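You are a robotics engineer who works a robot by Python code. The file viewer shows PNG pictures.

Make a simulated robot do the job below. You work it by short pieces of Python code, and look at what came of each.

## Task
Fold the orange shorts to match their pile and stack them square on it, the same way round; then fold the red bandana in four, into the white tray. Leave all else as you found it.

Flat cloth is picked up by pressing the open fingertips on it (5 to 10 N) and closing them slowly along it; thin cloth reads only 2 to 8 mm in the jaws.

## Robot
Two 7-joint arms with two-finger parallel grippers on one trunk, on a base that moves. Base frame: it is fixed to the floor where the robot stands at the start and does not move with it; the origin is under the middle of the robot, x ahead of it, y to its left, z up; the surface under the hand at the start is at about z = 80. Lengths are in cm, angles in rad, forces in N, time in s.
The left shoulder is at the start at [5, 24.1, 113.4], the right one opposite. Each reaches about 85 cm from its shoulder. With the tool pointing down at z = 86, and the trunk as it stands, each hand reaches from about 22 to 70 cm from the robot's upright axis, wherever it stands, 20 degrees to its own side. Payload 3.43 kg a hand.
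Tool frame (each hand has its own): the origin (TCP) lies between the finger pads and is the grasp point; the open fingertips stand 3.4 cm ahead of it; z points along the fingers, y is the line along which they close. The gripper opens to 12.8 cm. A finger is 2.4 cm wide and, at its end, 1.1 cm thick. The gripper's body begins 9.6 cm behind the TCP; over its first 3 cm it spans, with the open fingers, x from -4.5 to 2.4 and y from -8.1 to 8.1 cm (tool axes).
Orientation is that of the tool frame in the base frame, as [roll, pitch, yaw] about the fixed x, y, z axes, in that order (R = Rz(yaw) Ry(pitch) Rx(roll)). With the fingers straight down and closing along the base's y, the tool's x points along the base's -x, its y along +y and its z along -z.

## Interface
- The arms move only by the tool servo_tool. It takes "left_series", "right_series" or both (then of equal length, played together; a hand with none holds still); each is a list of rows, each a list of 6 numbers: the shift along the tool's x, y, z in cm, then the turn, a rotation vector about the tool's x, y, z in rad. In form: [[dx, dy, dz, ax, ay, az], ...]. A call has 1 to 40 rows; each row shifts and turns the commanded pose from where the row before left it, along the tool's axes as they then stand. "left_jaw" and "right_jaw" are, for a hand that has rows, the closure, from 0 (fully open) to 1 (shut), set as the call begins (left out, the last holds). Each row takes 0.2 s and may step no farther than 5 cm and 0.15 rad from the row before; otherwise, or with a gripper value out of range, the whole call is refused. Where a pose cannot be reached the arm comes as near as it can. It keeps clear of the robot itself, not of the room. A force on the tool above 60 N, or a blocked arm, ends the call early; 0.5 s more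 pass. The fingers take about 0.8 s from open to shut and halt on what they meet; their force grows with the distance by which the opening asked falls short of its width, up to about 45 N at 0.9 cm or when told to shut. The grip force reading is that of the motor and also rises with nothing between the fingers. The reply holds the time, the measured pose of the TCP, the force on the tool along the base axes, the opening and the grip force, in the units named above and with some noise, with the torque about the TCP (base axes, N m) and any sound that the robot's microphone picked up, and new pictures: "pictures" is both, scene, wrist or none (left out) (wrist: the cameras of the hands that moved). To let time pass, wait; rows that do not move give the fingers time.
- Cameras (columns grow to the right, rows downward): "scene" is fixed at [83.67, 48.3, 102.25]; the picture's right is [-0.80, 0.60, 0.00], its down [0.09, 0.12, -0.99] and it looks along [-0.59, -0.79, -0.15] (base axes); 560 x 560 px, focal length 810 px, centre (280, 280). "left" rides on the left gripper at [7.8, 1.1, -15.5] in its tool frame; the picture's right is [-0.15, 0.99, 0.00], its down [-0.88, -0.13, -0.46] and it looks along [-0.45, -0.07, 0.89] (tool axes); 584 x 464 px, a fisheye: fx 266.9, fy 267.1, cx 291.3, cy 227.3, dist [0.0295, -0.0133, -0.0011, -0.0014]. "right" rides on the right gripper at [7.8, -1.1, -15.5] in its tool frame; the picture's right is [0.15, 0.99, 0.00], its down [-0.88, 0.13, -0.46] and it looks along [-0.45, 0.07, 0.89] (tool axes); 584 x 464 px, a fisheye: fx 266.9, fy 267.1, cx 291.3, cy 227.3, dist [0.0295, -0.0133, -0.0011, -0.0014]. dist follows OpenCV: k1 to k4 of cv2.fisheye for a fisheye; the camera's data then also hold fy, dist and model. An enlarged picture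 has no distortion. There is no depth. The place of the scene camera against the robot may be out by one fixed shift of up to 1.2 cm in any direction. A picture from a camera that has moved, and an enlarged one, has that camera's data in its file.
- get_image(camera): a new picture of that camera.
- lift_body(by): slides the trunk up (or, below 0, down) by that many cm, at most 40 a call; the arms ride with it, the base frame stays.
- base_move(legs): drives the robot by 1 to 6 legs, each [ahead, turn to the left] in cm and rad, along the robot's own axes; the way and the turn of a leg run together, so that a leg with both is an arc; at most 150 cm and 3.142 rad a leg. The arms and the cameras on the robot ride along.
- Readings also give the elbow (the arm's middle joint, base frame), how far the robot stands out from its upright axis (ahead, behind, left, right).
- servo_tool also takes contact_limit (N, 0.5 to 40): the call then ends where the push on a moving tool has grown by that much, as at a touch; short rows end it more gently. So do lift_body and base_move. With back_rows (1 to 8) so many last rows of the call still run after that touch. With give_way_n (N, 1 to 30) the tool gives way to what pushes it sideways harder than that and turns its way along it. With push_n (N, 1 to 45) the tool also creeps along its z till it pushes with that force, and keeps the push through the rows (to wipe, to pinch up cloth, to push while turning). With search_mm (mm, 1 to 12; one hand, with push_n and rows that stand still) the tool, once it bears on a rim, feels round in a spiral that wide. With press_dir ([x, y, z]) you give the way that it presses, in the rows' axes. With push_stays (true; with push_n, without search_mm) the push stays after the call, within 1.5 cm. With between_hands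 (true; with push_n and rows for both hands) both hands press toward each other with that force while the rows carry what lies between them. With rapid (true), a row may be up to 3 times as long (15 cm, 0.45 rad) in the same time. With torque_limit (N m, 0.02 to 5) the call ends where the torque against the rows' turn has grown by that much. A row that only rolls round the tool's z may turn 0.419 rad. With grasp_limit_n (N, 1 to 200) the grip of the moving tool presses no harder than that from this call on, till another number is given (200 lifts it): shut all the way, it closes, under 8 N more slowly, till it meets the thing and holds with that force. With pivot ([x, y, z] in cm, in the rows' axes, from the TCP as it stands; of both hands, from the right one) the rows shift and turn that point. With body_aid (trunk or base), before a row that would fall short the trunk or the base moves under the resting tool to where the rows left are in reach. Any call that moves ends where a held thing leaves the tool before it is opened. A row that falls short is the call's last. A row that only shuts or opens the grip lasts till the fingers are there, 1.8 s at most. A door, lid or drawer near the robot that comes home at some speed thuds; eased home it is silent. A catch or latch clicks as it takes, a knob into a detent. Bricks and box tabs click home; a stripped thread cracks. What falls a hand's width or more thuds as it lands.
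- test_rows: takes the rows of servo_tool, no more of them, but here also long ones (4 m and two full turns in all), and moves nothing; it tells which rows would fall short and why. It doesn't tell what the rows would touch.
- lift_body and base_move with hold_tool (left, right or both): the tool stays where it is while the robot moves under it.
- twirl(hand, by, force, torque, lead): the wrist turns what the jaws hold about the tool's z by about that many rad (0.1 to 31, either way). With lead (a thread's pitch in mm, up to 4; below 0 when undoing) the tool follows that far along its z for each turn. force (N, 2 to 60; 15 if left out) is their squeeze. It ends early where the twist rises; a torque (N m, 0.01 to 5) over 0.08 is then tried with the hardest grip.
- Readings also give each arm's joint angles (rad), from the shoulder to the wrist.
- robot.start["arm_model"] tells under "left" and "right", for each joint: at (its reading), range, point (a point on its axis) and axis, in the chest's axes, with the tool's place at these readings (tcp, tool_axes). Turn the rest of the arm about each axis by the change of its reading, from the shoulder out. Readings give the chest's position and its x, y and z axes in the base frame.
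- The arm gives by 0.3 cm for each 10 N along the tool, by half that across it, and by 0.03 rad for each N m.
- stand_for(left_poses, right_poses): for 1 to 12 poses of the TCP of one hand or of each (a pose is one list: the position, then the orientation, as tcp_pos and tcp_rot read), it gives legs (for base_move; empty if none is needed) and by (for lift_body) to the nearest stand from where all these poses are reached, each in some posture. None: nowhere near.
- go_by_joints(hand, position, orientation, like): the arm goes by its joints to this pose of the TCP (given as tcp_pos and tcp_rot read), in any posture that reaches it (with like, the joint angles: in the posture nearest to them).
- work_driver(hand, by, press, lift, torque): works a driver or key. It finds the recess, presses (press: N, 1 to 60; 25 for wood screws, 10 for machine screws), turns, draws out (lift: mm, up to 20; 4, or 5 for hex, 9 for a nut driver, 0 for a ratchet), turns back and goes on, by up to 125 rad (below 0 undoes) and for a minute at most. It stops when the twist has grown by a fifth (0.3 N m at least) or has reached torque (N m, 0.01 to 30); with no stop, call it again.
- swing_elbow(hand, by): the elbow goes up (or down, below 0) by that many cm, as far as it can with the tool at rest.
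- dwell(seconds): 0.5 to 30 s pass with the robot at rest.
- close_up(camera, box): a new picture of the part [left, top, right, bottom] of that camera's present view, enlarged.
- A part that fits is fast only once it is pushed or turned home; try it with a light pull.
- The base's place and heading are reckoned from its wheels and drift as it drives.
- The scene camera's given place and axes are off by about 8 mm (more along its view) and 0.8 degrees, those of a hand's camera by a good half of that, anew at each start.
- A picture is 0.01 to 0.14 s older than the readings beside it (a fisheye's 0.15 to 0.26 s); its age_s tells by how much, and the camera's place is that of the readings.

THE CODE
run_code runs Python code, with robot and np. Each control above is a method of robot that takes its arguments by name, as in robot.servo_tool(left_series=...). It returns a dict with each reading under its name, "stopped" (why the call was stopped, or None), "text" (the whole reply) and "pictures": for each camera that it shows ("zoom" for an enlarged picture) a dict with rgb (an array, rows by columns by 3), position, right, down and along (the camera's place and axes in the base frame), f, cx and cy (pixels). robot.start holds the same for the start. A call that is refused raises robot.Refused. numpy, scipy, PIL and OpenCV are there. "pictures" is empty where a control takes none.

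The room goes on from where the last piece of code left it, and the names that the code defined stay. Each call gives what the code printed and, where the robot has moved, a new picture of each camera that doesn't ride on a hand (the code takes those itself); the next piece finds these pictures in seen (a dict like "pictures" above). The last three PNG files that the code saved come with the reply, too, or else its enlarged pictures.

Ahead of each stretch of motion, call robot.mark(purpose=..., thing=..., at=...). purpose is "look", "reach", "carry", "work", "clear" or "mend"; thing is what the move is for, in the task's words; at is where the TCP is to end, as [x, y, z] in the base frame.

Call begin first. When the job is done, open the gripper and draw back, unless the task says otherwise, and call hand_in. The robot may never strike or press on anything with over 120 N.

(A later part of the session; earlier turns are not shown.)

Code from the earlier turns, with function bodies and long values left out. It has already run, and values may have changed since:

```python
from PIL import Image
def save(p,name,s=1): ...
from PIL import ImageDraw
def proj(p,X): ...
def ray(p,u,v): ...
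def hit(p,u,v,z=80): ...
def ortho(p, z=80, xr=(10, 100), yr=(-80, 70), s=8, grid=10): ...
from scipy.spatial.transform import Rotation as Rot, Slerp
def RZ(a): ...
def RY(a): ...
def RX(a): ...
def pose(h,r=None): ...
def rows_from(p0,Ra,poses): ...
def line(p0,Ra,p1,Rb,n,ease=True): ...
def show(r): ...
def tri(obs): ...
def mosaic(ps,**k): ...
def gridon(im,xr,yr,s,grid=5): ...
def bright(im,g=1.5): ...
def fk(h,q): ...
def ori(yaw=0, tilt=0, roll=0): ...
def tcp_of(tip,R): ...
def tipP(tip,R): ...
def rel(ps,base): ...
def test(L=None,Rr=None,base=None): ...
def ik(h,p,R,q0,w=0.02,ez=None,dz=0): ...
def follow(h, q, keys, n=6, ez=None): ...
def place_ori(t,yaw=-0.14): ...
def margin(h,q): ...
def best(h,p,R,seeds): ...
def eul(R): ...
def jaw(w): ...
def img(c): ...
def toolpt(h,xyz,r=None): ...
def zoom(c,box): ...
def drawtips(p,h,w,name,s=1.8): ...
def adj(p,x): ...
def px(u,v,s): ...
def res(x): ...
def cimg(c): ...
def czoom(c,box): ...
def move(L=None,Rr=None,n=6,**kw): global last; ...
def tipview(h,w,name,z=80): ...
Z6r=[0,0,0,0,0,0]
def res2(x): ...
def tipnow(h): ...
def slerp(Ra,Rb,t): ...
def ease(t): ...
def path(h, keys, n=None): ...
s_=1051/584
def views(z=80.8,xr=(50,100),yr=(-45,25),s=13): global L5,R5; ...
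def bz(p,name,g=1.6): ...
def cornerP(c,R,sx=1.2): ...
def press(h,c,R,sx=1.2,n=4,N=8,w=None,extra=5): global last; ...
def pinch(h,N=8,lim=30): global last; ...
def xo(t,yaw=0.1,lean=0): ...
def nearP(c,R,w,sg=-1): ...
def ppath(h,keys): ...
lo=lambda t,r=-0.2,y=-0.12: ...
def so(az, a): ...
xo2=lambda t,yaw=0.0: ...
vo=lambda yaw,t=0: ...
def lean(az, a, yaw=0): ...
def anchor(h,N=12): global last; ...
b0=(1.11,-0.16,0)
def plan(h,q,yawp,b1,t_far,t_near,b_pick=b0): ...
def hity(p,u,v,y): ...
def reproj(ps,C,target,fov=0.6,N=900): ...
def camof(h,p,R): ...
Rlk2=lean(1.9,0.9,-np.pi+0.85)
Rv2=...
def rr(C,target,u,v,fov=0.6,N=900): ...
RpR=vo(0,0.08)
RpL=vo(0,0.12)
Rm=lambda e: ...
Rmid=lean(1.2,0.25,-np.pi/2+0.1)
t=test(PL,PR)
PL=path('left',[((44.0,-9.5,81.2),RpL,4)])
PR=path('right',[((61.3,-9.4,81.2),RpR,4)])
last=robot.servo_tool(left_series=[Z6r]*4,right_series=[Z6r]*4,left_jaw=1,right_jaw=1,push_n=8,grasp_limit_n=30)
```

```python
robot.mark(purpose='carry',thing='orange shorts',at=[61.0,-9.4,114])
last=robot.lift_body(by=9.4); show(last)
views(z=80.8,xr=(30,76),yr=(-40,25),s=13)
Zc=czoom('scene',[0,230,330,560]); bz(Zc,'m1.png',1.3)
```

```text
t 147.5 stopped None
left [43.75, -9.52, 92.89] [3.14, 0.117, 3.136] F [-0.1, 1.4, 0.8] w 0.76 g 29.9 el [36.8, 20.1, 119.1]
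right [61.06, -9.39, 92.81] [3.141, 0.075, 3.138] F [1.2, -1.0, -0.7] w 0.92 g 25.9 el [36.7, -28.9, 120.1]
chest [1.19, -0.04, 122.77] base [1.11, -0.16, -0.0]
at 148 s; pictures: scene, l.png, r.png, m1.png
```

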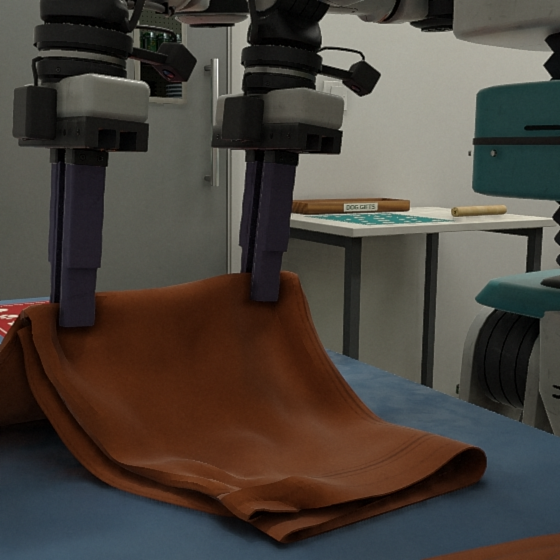

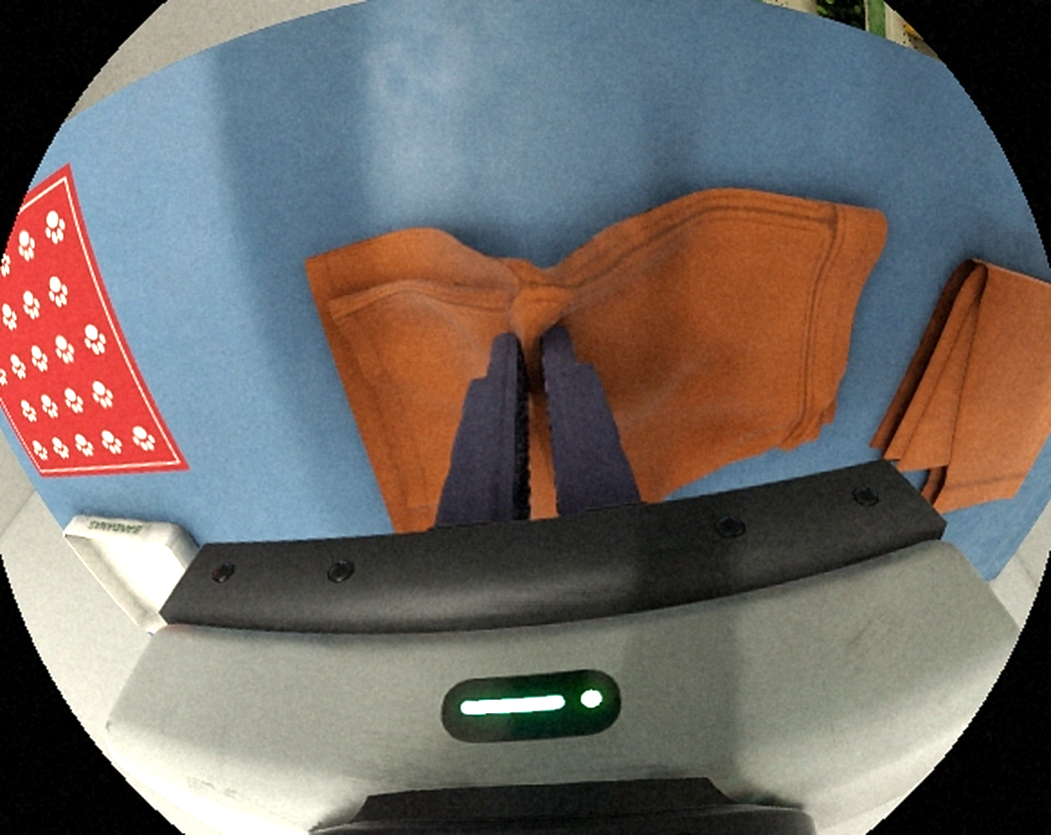

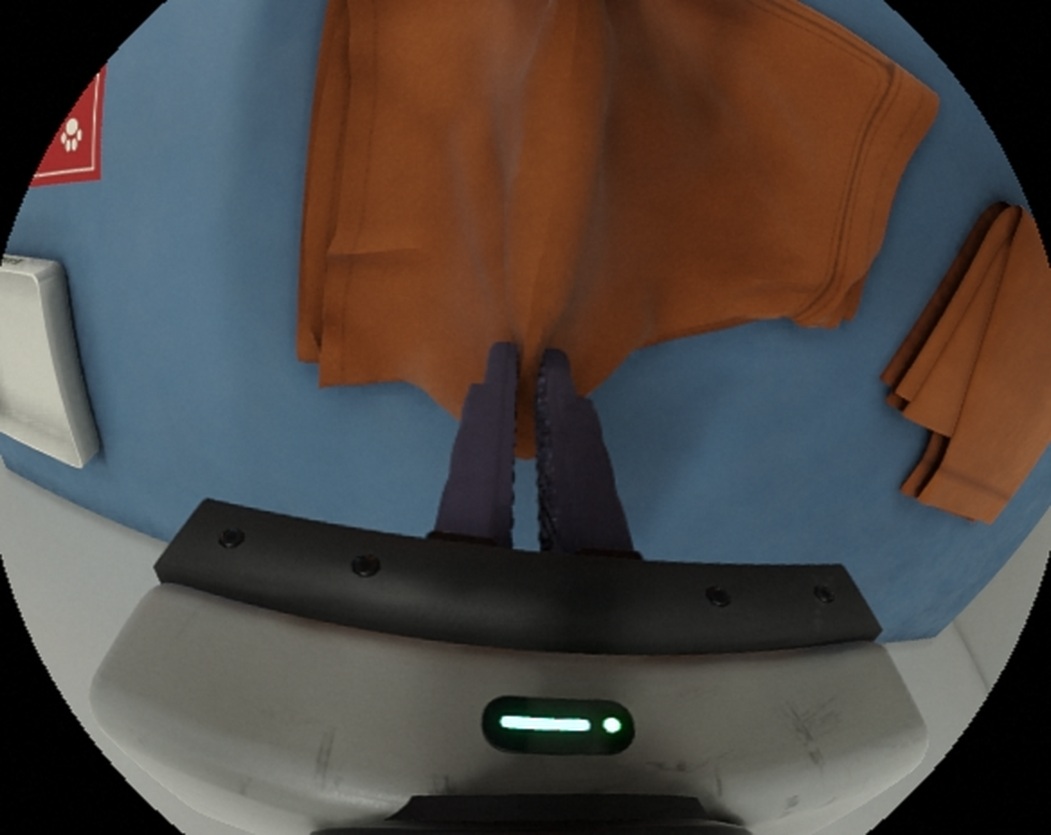

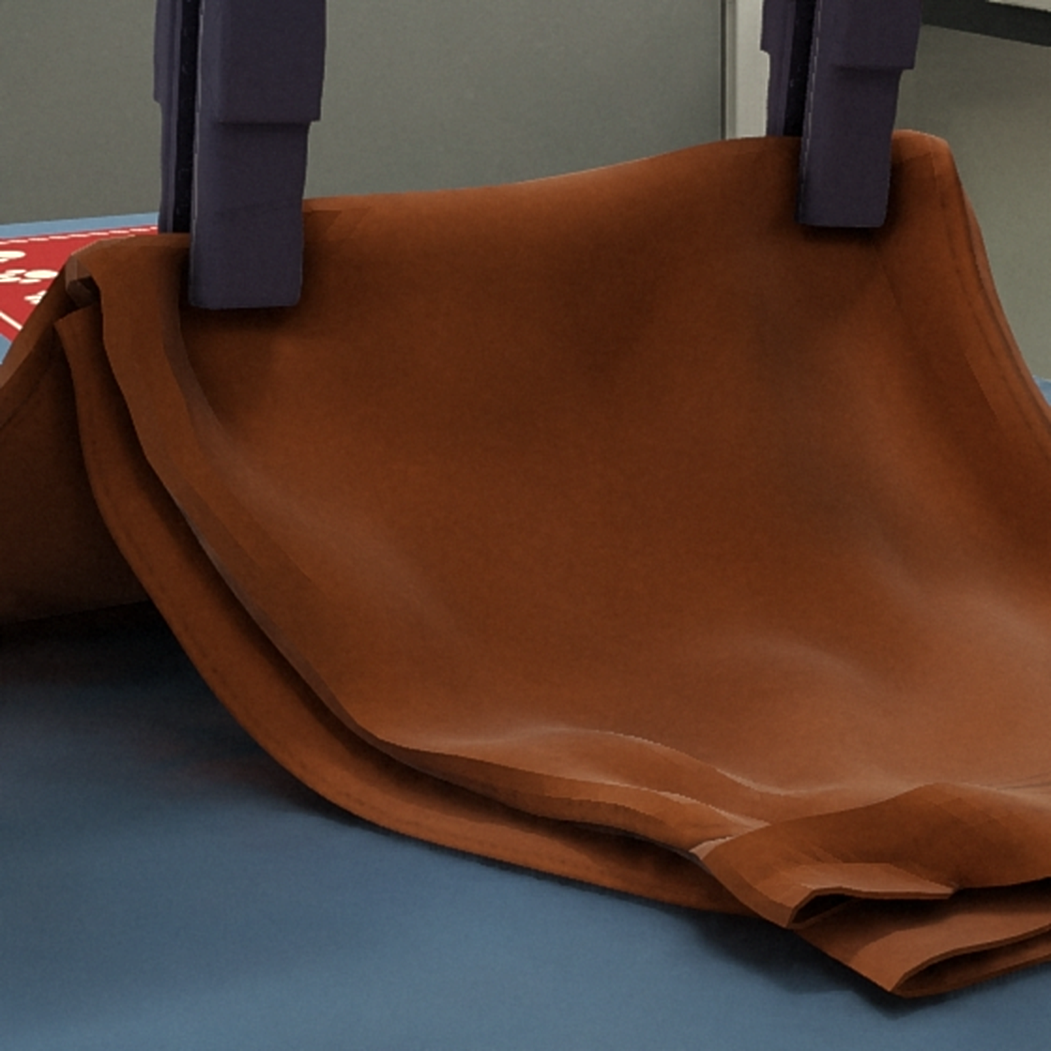

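```python
tL,tR=tipnow('left'),tipnow('right'); HB=np.linalg.norm((tR-tL)[:2])/2; print(tL,tR,HB)
def bar(c,phi,t,lL=0.12,lR=0.08,hb=None):
    hb=hb or HB; c=np.array(c,float); Q=RZ(phi); e=Q@np.array([1,0,0.])
    return tipP(c-hb*e,Q@RX(t)@vo(0,lL)),tipP(c+hb*e,Q@RX(t)@vo(0,lR))
def barpath(st,keys):
    # st and keys: (x,y,z,phi,t,lL,lR), rows
    L=[];Rr=[];a=np.array(st,float)
    for b,m in keys:
        b=np.array(b,float)
        for i in range(1,m+1):
            s=a+(b-a)*i/m; l,r=bar(s[:3],*s[3:]); L.append(l);Rr.append(r)
        a=b
    return L,Rr
def chain(h,q,ps,base,dz,every=4):
    for i,(p,R) in enumerate(rel(ps,base)):
        q,e,pts=ik(h,p,R,q,dz=dz)
        if i%every==every-1 or i==len(ps)-1 or e>0.3: print('  ',h[0],i,np.round(q,2),'e %.2f'%e,(RZ(base[2])@pts[3]+[base[0],base[1],0]).round(0))
    return q
O=np.array([49.1,53.4]);PA=-0.157;uu=np.array([np.cos(PA),np.sin(PA)]);vv=np.array([np.sin(PA),-np.cos(PA)])
pf=lambda s,l=13.85: O+s*uu+l*vv
b1=(8.0,1.6,0.5)
def back(xy,b1,b0): return (RZ(b0[2]-b1[2])[:2,:2]@(np.array(xy)-b1[:2]))+b0[:2]
c0=(tL+tR)/2; cf=back(pf(26),b1,b0); phiF=PA-np.pi/2
st=(*c0,0,0,0.12,0.08)
keysA=[((c0[0],c0[1],104,0,0,0.12,0.08),6),((54,-8,110,-0.3,0.1,0.12,0.08),4),((61,-4,111.5,-1.2,0.5,0.06,0.0),9),((*cf,111.5,phiF-0.5,1.0,0.0,-0.1),11)]
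LA,RA_=barpath(st,keysA)
print(test(LA,RA_)[:400])
qL=np.array(last['left_joint angles']);qR=np.array(last['right_joint angles'])
qL1=chain('left',qL,LA,b0,9.4,5);qR1=chain('right',qR,RA_,b0,9.4,5)
LB,RB=barpath((*pf(26),111.5,phiF,1.0,0,-0.1),[((*pf(25),107.5,phiF,1.0,0,-0.1),2),((*pf(1.5),84.5,phiF,0.8,0,-0.1),14)])
chain('left',qL1,LB,b1,9.4);chain('right',qR1,RB,b1,9.4)
```

```text
[44.14691661 -9.51680474 89.51324905] [61.31476656 -9.38890026 89.41955861] 8.584163196717766
every row is in reach
   l 4 [ 1.65 -0.06 -1.48  1.44  1.52 -1.66  1.49] e 0.00 [ 37.  20. 125.]
   l 9 [ 1.79 -0.01 -1.39  1.39  1.61 -1.82  1.1 ] e 0.00 [ 36.  22. 130.]
   l 14 [ 1.84  0.08 -1.47  1.41  1.49 -1.81  0.48] e 0.00 [ 36.  25. 131.]
   l 19 [ 1.84  0.26 -1.55  1.52  1.28 -1.59 -0.07] e 0.00 [ 35.  30. 131.]
   l 24 [ 1.75  0.43 -1.58  1.47  1.13 -1.14 -0.62] e 0.00 [ 35.  35. 128.]
   l 29 [ 1.54  0.4  -1.37  0.99  1.54 -0.71 -1.68] e 0.00 [ 35.  34. 122.]
   r 4 [ 1.68  0.22 -1.57  1.01 -1.55  1.59 -2.36] e 0.00 [ 37. -29. 126.]
   r 9 [ 1.8   0.25 -1.5   0.93 -1.48  1.67 -2.13] e 0.00 [ 36. -30. 130.]
   r 14 [ 1.77  0.43 -1.46  1.16 -1.51  1.5  -1.59] e 0.00 [ 34. -35. 129.]
   r 19 [ 1.77  0.56 -1.49  1.51 -1.75  1.34 -0.88] e 0.00 [ 33. -39. 128.]
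   r 24 [ 1.77  0.44 -1.58  1.61 -2.13  1.42 -0.19] e 0.00 [ 34. -36. 129.]
   r 29 [ 1.74  0.04 -1.71  1.27 -2.36  1.68  0.22] e 0.00 [ 37. -24. 128.]
   l 3 [ 1.43  0.55 -1.43  1.22  1.44 -0.62 -1.57] e 0.00 [ 18.  51. 119.]
   l 7 [ 1.34  0.74 -1.49  1.45  1.33 -0.56 -1.47] e 0.00 [ 12.  53. 117.]
   l 11 [ 1.23  0.89 -1.53  1.59  1.24 -0.49 -1.43] e 0.00 [  7.  55. 116.]
   l 15 [ 1.11  1.01 -1.59  1.67  1.17 -0.4  -1.43] e 0.00 [  3.  55. 115.]
   r 3 [ 1.63 -0.   -1.76  1.33 -2.4   1.71  0.37] e 0.00 [ 50.  -1. 124.]
   r 7 [ 1.51 -0.1  -1.79  1.37 -2.41  1.77  0.52] e 0.00 [ 48.   2. 121.]
   r 11 [ 1.38 -0.21 -1.83  1.33 -2.44  1.78  0.64] e 0.00 [ 46.   4. 117.]
   r 15 [ 1.22 -0.34 -1.9   1.21 -2.47  1.75  0.73] e 0.00 [ 41.   6. 112.]
at 148 s; pictures: scene
```

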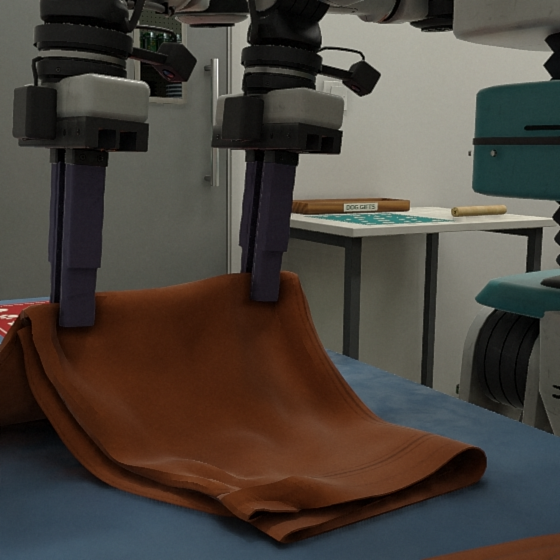

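```python
robot.mark(purpose='carry',thing='orange shorts',at=list(map(float,RA_[-1][0])))
move(LA,RA_)
R5=cimg('right');L5=cimg('left'); bright(Image.fromarray(L5['rgb']).resize((1051,835),Image.LANCZOS),1.5).save('l.png'); save(R5,'r.png',1.8)
print(last['left_joint angles'],last['right_joint angles'],last['stands out'])
```

```text
t 154.8 stopped None
left [77.08, 7.37, 113.4] [2.143, 0.002, 0.913] F [0.8, 0.4, 0.7] w 0.63 g 36.2 el [35.5, 34.4, 123.1]
right [66.33, -6.55, 113.5] [2.141, -0.051, 0.995] F [1.6, 0.0, 1.2] w 0.63 g 25.4 el [36.7, -23.5, 128.2]
chest [1.2, -0.04, 122.5] base [1.11, -0.16, -0.0]
[1.581, 0.405, -1.45, 0.997, 1.602, -0.686, -1.677] [1.765, 0.042, -1.724, 1.269, -2.328, 1.674, 0.222] [79.0, 28.0, 41.0, 30.0]
at 155 s; pictures: scene, l.png, r.png
```

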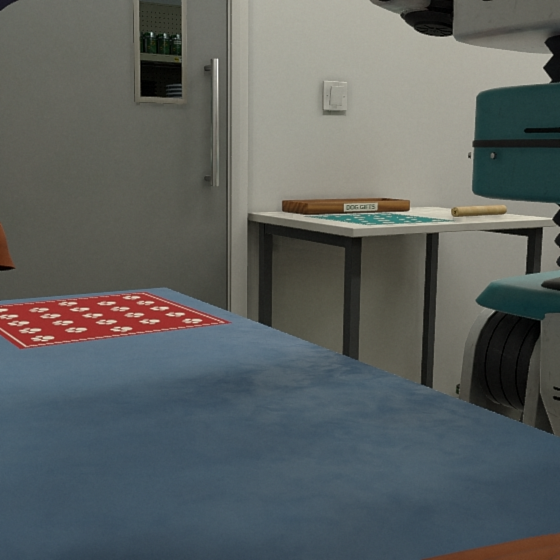

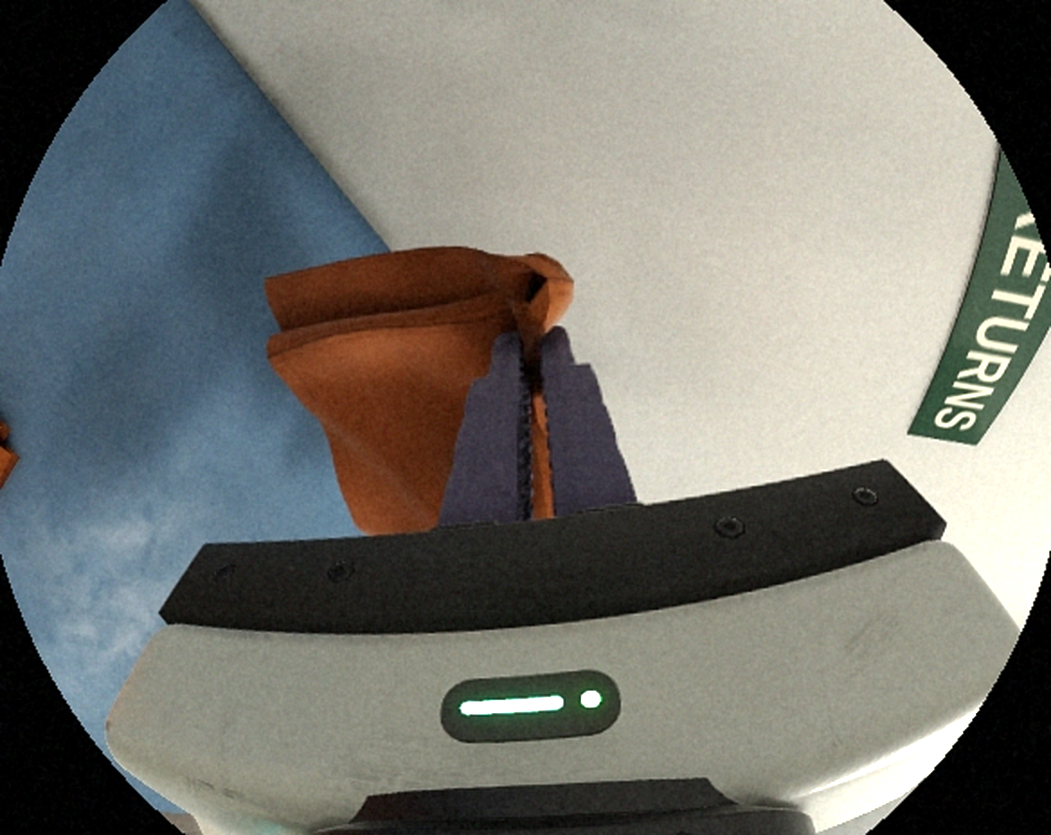

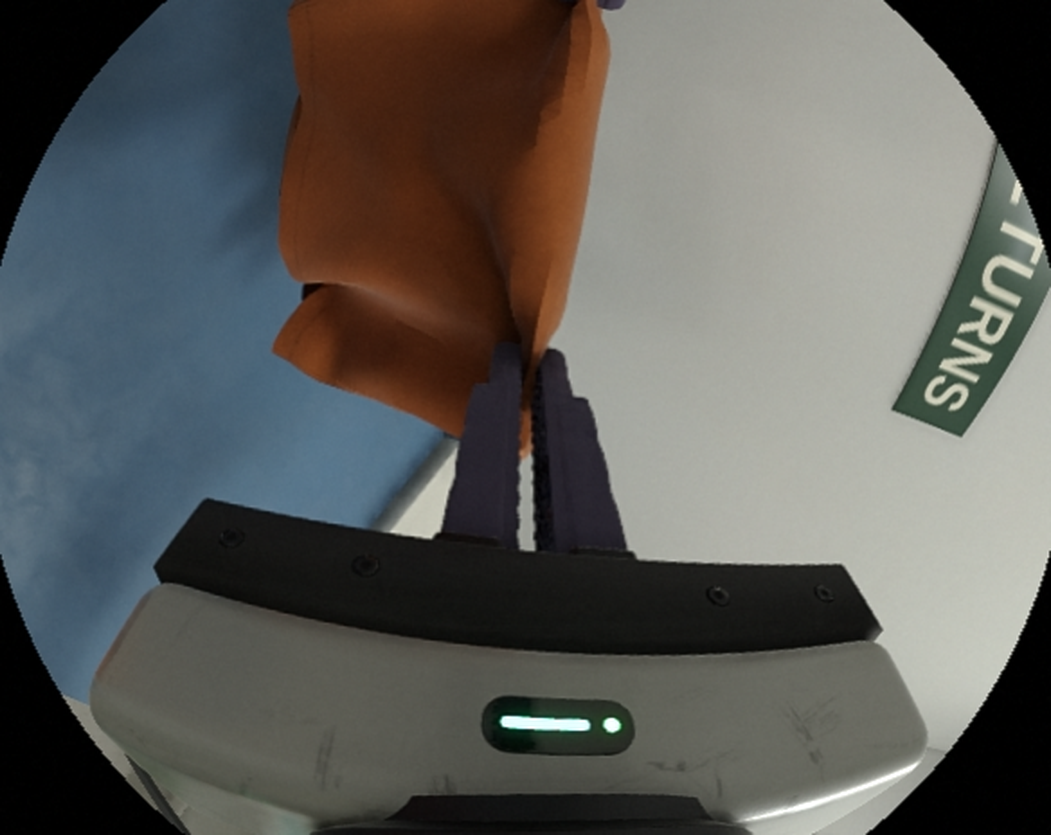

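```python
Za=czoom('left',[120,100,340,320]); bz(Za,'a.png',1.7)
Zb=czoom('right',[110,0,370,260]); bz(Zb,'b.png',1.5)
print(test(LB,RB,base=(b1[0]-b0[0]*np.cos(.5),b1[1]-b0[0]*np.sin(.5),0.5))[:400])
```

```text
right hand would fall short: row 15, 16 (row 15: the arm would meet the robot's body; short by 1.2 cm and 0.0 rad; the last pose is in reach with the trunk moved by -10.0 cm; with body_aid the robot looks for a place from which the rows are in reach)
at 156 s; pictures: scene, a.png, b.png
```

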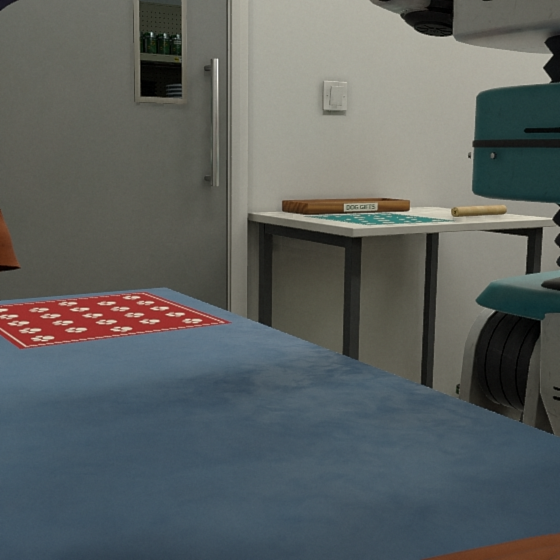

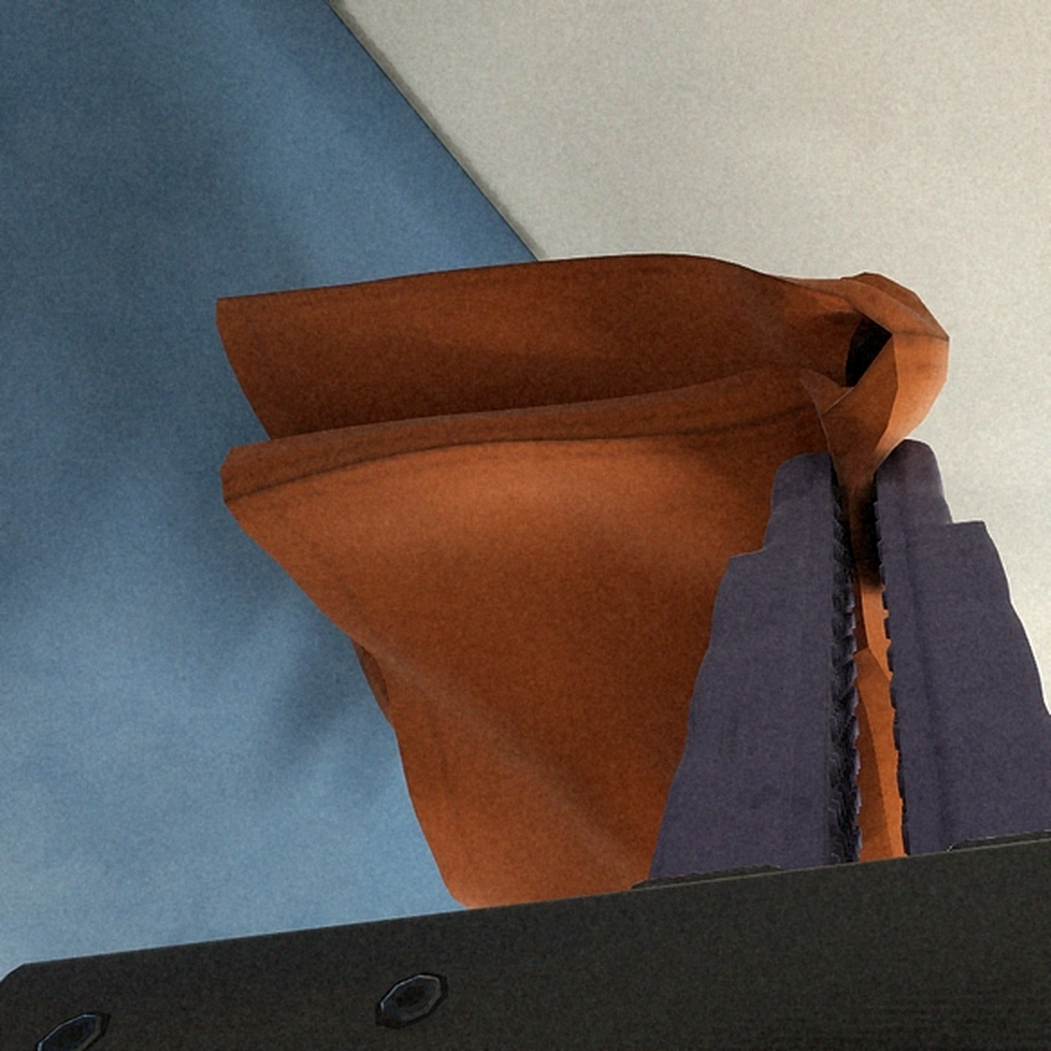

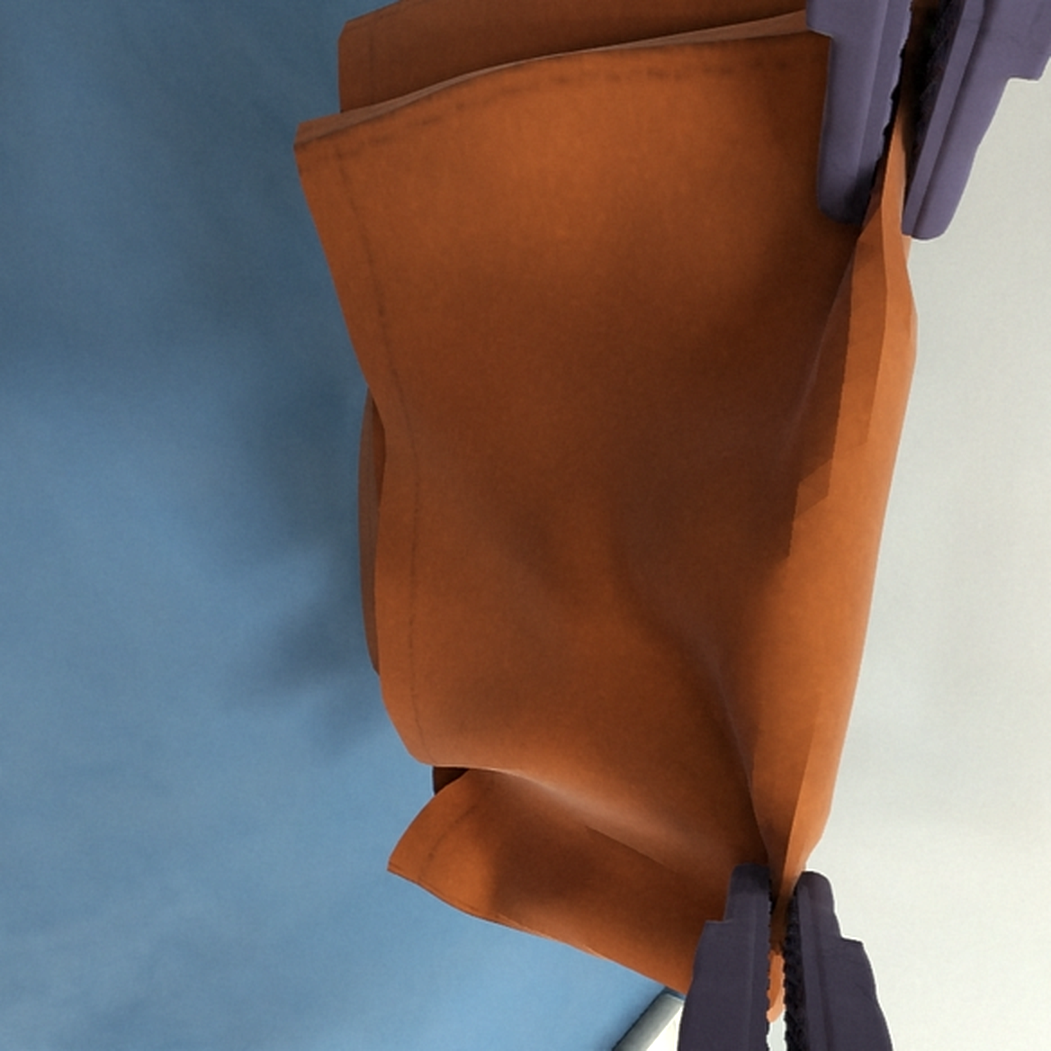

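```python
print('top leg inner hem',tri([(Za,*px(225,497,s_)),(Zb,*px(298,150,s_))]),'bottom',tri([(Za,*px(218,300,s_)),(Zb,*px(343,25,s_))]))
print('tips',tipnow('left').round(1),tipnow('right').round(1))
def asbase(b):
    # base argument for test(): pose b expressed as a move from the present base
    cur=np.array(last['robot x, y, heading']); dh=b[2]-cur[2]
    o=np.array(b[:2])-RZ(dh)[:2,:2]@cur[:2]; return (o[0],o[1],dh)
for b in [(8,1.6,.5),(5,1.0,.5),(6,1.3,.6),(3,0.5,.55)]:
    for tn,lr in [(0.8,-0.1),(0.65,-0.1),(0.8,-0.25),(0.65,-0.25)]:
        LB,RB=barpath((*pf(26),111.5,phiF,1.0,0,-0.1),[((*pf(25),107.5,phiF,1.0,0,-0.1),2),((*pf(1.0),84.0,phiF,tn,0,lr),14)])
        print(b,tn,lr,test(LB,RB,base=asbase(b))[:130])
```

```text
top leg inner hem (array([76.6,  8.5, 95. ]), [0.15, 0.15]) bottom (array([81.3, 10.4, 93.2]), [0.1, 0.1])
tips [ 79.3   5.6 111.6] [ 68.8  -8.  111.7]
(8, 1.6, 0.5) 0.8 -0.1 right hand would fall short: row 15, 16 (row 15: the arm would meet the robot's body; short by 2.2 cm and 0.017 rad; the last pose
(8, 1.6, 0.5) 0.65 -0.1 every row is in reach
(8, 1.6, 0.5) 0.8 -0.25 every row is in reach
(8, 1.6, 0.5) 0.65 -0.25 every row is in reach
(5, 1.0, 0.5) 0.8 -0.1 right hand would fall short: row 16 (row 16: the arm would meet the robot's body; short by 2.4 cm and 0.017 rad; the last pose is 
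(5, 1.0, 0.5) 0.65 -0.1 every row is in reach
(5, 1.0, 0.5) 0.8 -0.25 every row is in reach
(5, 1.0, 0.5) 0.65 -0.25 every row is in reach
(6, 1.3, 0.6) 0.8 -0.1 every row is in reach
(6, 1.3, 0.6) 0.65 -0.1 every row is in reach
(6, 1.3, 0.6) 0.8 -0.25 every row is in reach
(6, 1.3, 0.6) 0.65 -0.25 every row is in reach
(3, 0.5, 0.55) 0.8 -0.1 every row is in reach
(3, 0.5, 0.55) 0.65 -0.1 every row is in reach
(3, 0.5, 0.55) 0.8 -0.25 every row is in reach
(3, 0.5, 0.55) 0.65 -0.25 every row is in reach
at 156 s; pictures: scene
```

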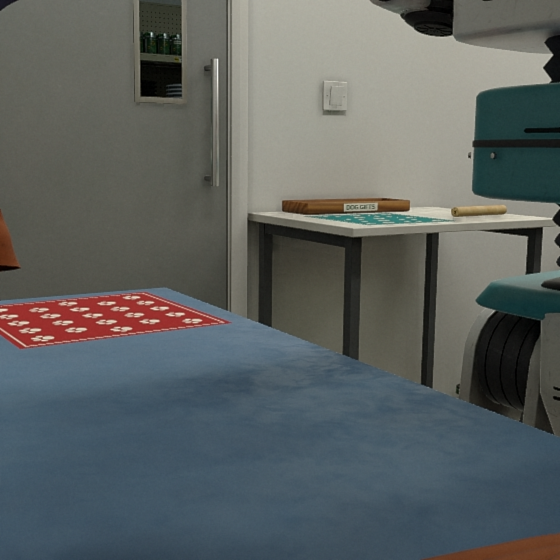

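```python
print('hem pts',[hit(Zb,*px(*uv,s_),94.5).round(1) for uv in [(298,150),(380,450),(362,500),(425,765),(390,868)]])
def layplan(tn,lr,s0=34,tf=1.4):
    return barpath((*pf(28),111.5,phiF,1.0,0,-0.1),[((*pf(s0),109,phiF,tf,0.05,0.08),4),((*pf(s0-5),99.3,phiF,tf,0.05,0.08),5),((*pf(21),97.3,phiF,1.25,0.08,0.08),4),((*pf(10),90,phiF,0.95,0.1,0.08),5),((*pf(1.2),84.0,phiF,tn,0.1,lr),5)])
for b in [(10,2.1,.5),(10,2.3,.57)]:
    for tn,lr in [(0.7,0.08),(0.55,0.08),(0.4,0.08),(0.7,-0.1),(0.55,-0.05)]:
        LB,RB=layplan(tn,lr)
        print(b,tn,lr,test(LB,RB,base=asbase(b))[:200])
```

```text
hem pts [array([77.1,  8.4, 94.5]), array([74.6,  2.2, 94.5]), array([73. ,  1.3, 94.5]), array([69.1, -6.7, 94.5]), array([65.2, -9. , 94.5])]
(10, 2.1, 0.5) 0.7 0.08 right hand would fall short: row 16, 17, 18, 19, 20, 21, 22, 23 (row 16: the arm would meet the robot's body; short by 2.5 cm and 0.052 rad; no clear posture reaches the last pose from here; it does w
(10, 2.1, 0.5) 0.55 0.08 right hand would fall short: row 16, 17, 18, 19, 20, 21 (row 16: the arm would meet the robot's body; short by 2.5 cm and 0.052 rad; no clear posture reaches the last pose from here; it does with the 
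(10, 2.1, 0.5) 0.4 0.08 right hand would fall short: row 16, 17, 18 (row 16: the arm would meet the robot's body; short by 2.5 cm and 0.052 rad; another posture of the arm reaches the last pose; with body_aid the robot looks
(10, 2.1, 0.5) 0.7 -0.1 right hand would fall short: row 16, 17, 18 (row 16: the arm would meet the robot's body; short by 2.5 cm and 0.052 rad; the last pose is in reach with the trunk moved by -5.0 cm; with body_aid the ro
(10, 2.1, 0.5) 0.55 -0.05 right hand would fall short: row 16, 17, 18 (row 16: the arm would meet the robot's body; short by 2.5 cm and 0.052 rad; another posture of the arm reaches the last pose; with body_aid the robot looks
(10, 2.3, 0.57) 0.7 0.08 right hand would fall short: row 20, 21, 22, 23 (row 20: the arm would meet the robot's body; short by 1.7 cm and 0.052 rad; no clear posture reaches the last pose from here; it does with the tool tur
(10, 2.3, 0.57) 0.55 0.08 every row is in reach
(10, 2.3, 0.57) 0.4 0.08 every row is in reach
(10, 2.3, 0.57) 0.7 -0.1 every row is in reach
(10, 2.3, 0.57) 0.55 -0.05 every row is in reach
at 156 s; pictures: scene
```

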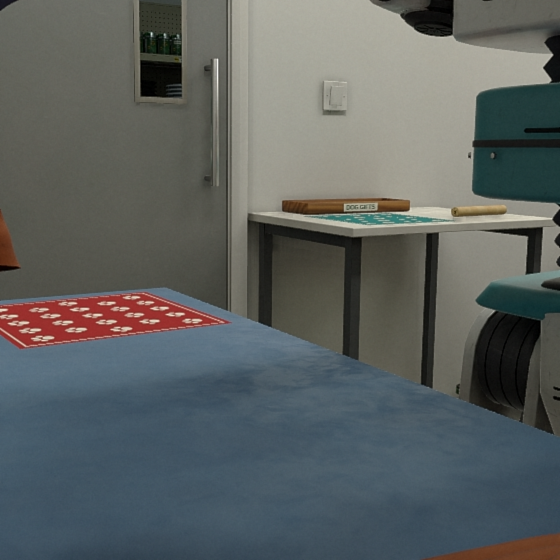

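```python
C=Rv2['position']; print('peg card at',(C+rr(C,(5,60,105),570,407)*92.8).round(0))
robot.mark(purpose='carry',thing='orange shorts',at=[72,28,113.5])
last=robot.base_move(legs=[[9.3,0.57]]); show(last)
R5=cimg('right');L5=cimg('left'); bright(Image.fromarray(L5['rgb']).resize((1051,835),Image.LANCZOS),1.5).save('l.png'); save(R5,'r.png',1.8)
print(tipnow('left'),tipnow('right'))
```

```text
peg card at [ 12.  77. 111.]
t 162.1 stopped stopped in leg 1: the robot was blocked (the scanner: something stands in the base's way); the commanded pose is now the measured one
left [71.59, 45.09, 113.39] [2.138, 0.0, 1.419] F [0.2, 0.4, -0.5] w 0.61 g 35.9 el [22.0, 48.69, 123.0]
right [68.97, 27.8, 113.46] [2.136, -0.052, 1.501] F [1.7, 1.0, 0.8] w 0.63 g 25.8 el [51.2, -1.4, 128.11]
chest [8.82, 1.89, 122.5] base [8.68, 1.89, 0.508]
[ 74.42460847  44.65638122 111.56326258] [ 71.84084042  27.69418014 111.64146283]
at 162 s; pictures: scene, l.png, r.png
```

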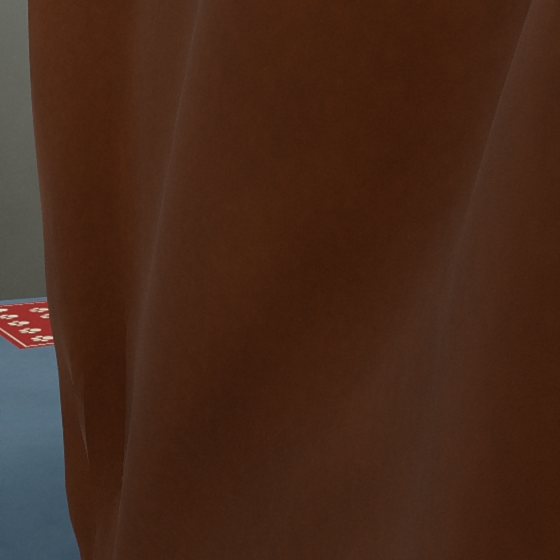

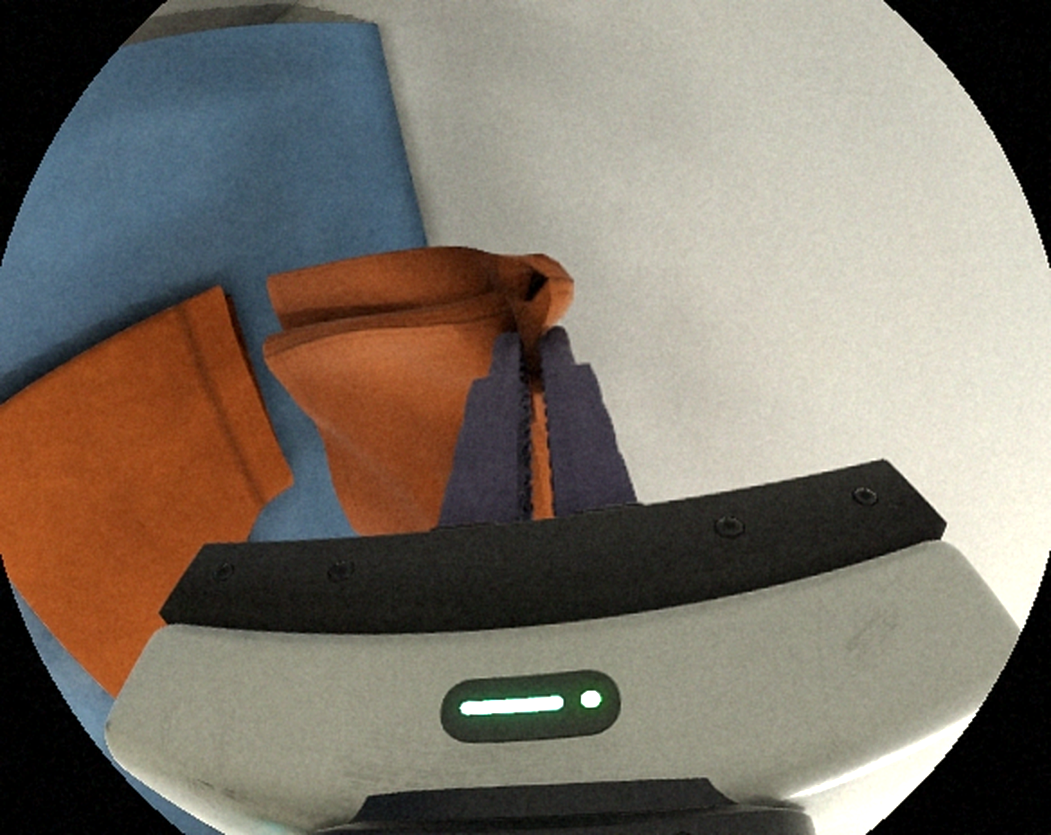

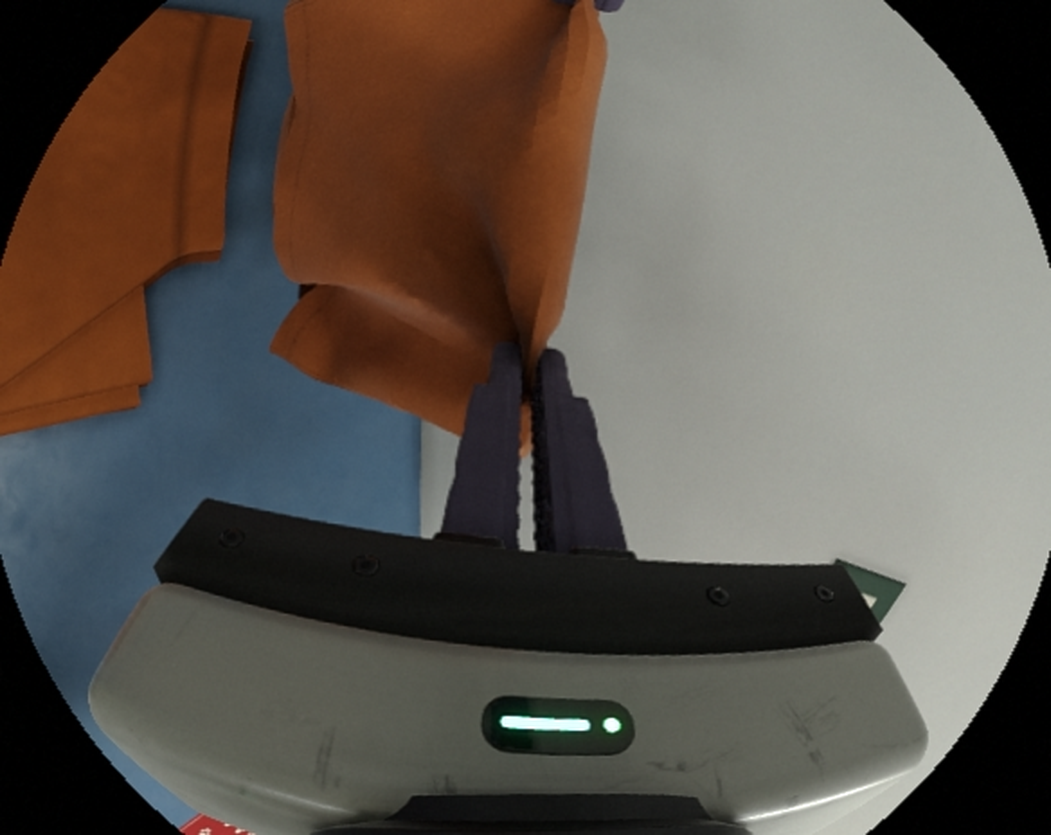

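```python
print(last['text'][:300]); print([ (k,last[k]) for k in last if 'sound' in k])
Za=czoom('left',[0,120,220,400]); Zb=czoom('right',[0,0,200,260])
k=dict(xr=(35,95),yr=(10,65),s=16)
a=gridon(bright(mosaic([L5,Za],z=82.0,**k),1.4),**k); b=gridon(bright(mosaic([R5,Zb],z=82.0,**k),1.4),**k)
pile=[(49.1,53.4),(75.6,49.0),(72.4,29.7),(65.2,28.9),(64,21),(44.8,25.3),(49.1,53.4)]
for im in (a,b):
    dr=ImageDraw.Draw(im); dr.line([((65-y)*16,(95-x)*16) for x,y in pile],fill=(0,255,0))
a.save('a.png'); b.save('b.png')
for tm,tn,lr in [(0.95,0.55,0.08),(0.8,0.5,0.08),(0.8,0.45,0.0),(0.85,0.55,-0.05),(0.85,0.6,-0.15)]:
    LB,RB=barpath((*pf(27),111.5,phiF,1.0,0,-0.1),[((*pf(34),109,phiF,1.4,0.05,0.08),4),((*pf(29),99.3,phiF,1.4,0.05,0.08),5),((*pf(21),97.3,phiF,1.2,0.08,0.08),4),((*pf(10),90,phiF,tm,0.1,(0.08+lr)/2),5),((*pf(1.2),84.0,phiF,tn,0.1,lr),5)])
    print(tm,tn,lr,test(LB,RB)[:220])
```

```text
time: 162.1
left_tcp_pos: [71.59, 45.09, 113.39]
left_tcp_rot: [2.138, 0.0, 1.419]
left_ft_force: [0.2, 0.4, -0.5]
left_moment: [0.17, 0.06, -0.02]
left_gripper_width: 0.61
left_grasp_force: 35.9
left_joint angles: [1.58, 0.407, -1.45, 1.004, 1.597, -0.679, -1.672]
left_elbow: [22.0, 48.69, 123.0]
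r
[]
0.95 0.55 0.08 right hand would fall short: row 16, 17, 18 (row 16: the arm would meet the robot's body; short by 2.3 cm and 0.052 rad; no clear posture reaches the last pose from here; it does with the tool turned by [0.052, 0.262, -0
0.8 0.5 0.08 right hand would fall short: row 19, 20, 21, 22, 23 (row 19: the arm would meet the robot's body; short by 0.7 cm and 0.017 rad; the last pose is in reach with the trunk moved by -10.0 cm; with body_aid the robot looks f
0.8 0.45 0.0 every row is in reach
0.85 0.55 -0.05 every row is in reach
0.85 0.6 -0.15 every row is in reach
at 163 s; pictures: scene, a.png, b.png
```

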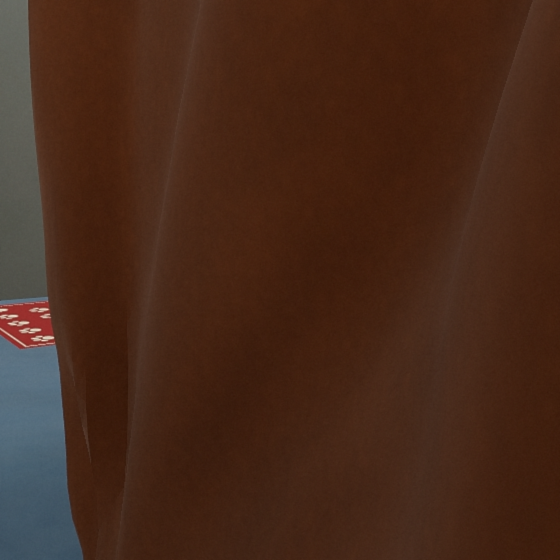

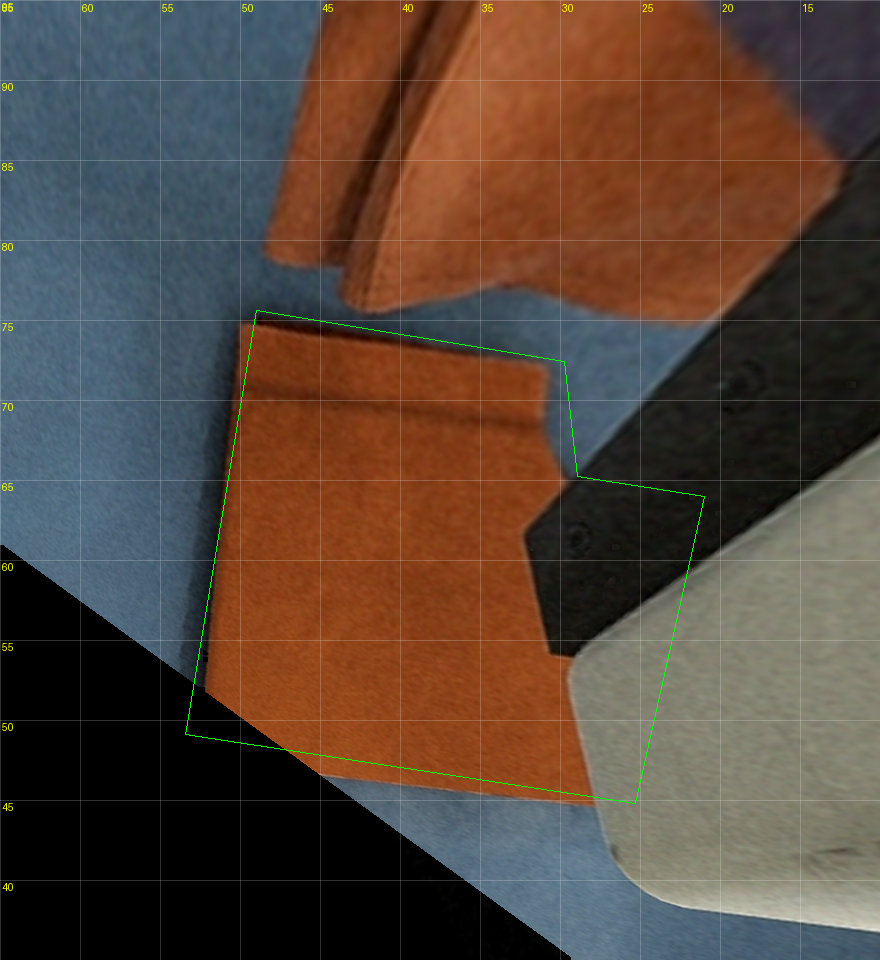

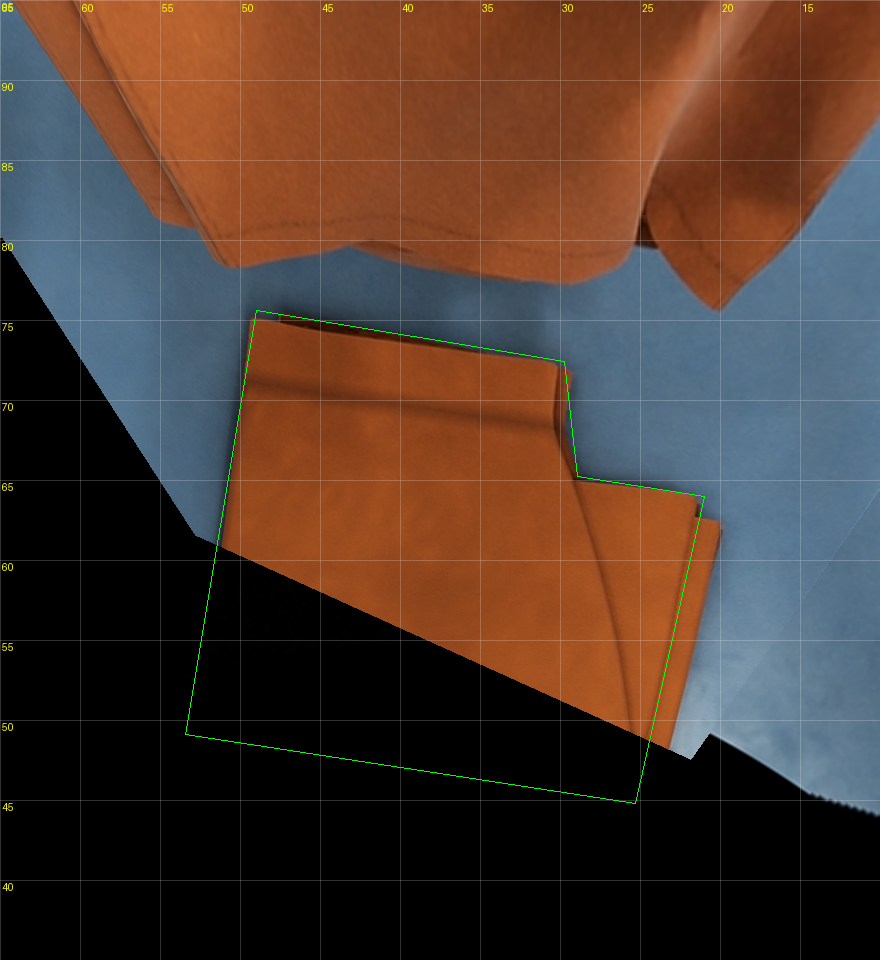

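```python
O=np.array([48.0,52.8]);PA=-0.125;uu=np.array([np.cos(PA),np.sin(PA)]);vv=np.array([np.sin(PA),-np.cos(PA)]); phiF=PA-np.pi/2
pf=lambda s,l=13.6: O+s*uu+l*vv
def barnow():
    a,b=tipnow('left'),tipnow('right'); e=b-a; return (a+b)/2,np.arctan2(e[1],e[0])
c_,ph=barnow()
k1=(*pf(34.5),109,phiF,1.4,0.05,0.08); k2=(*pf(30),99.8,phiF,1.4,0.05,0.08)
LB,RB=barpath((*c_,ph,1.0,0,-0.1),[(k1,6),(k2,7)])
t=test(LB,RB);print(t[:300])
if t.startswith('every'):
    robot.mark(purpose='carry',thing='orange shorts',at=list(map(float,RB[-1][0])))
    move(LB,RB)
    R5=cimg('right');L5=cimg('left'); bright(Image.fromarray(L5['rgb']).resize((1051,835),Image.LANCZOS),1.5).save('l.png'); save(R5,'r.png',1.8)
```

```text
every row is in reach
t 166.4 stopped None
left [73.83, 44.68, 100.36] [1.74, 0.012, 1.398] F [1.4, 0.9, -0.4] w 0.61 g 28.0 el [21.4, 43.5, 107.1]
right [71.76, 27.77, 100.36] [1.742, 0.012, 1.366] F [1.3, 2.5, 1.0] w 0.61 g 24.6 el [45.7, 5.7, 117.5]
chest [8.81, 1.88, 122.52] base [8.68, 1.89, 0.508]
at 167 s; pictures: scene, l.png, r.png
```

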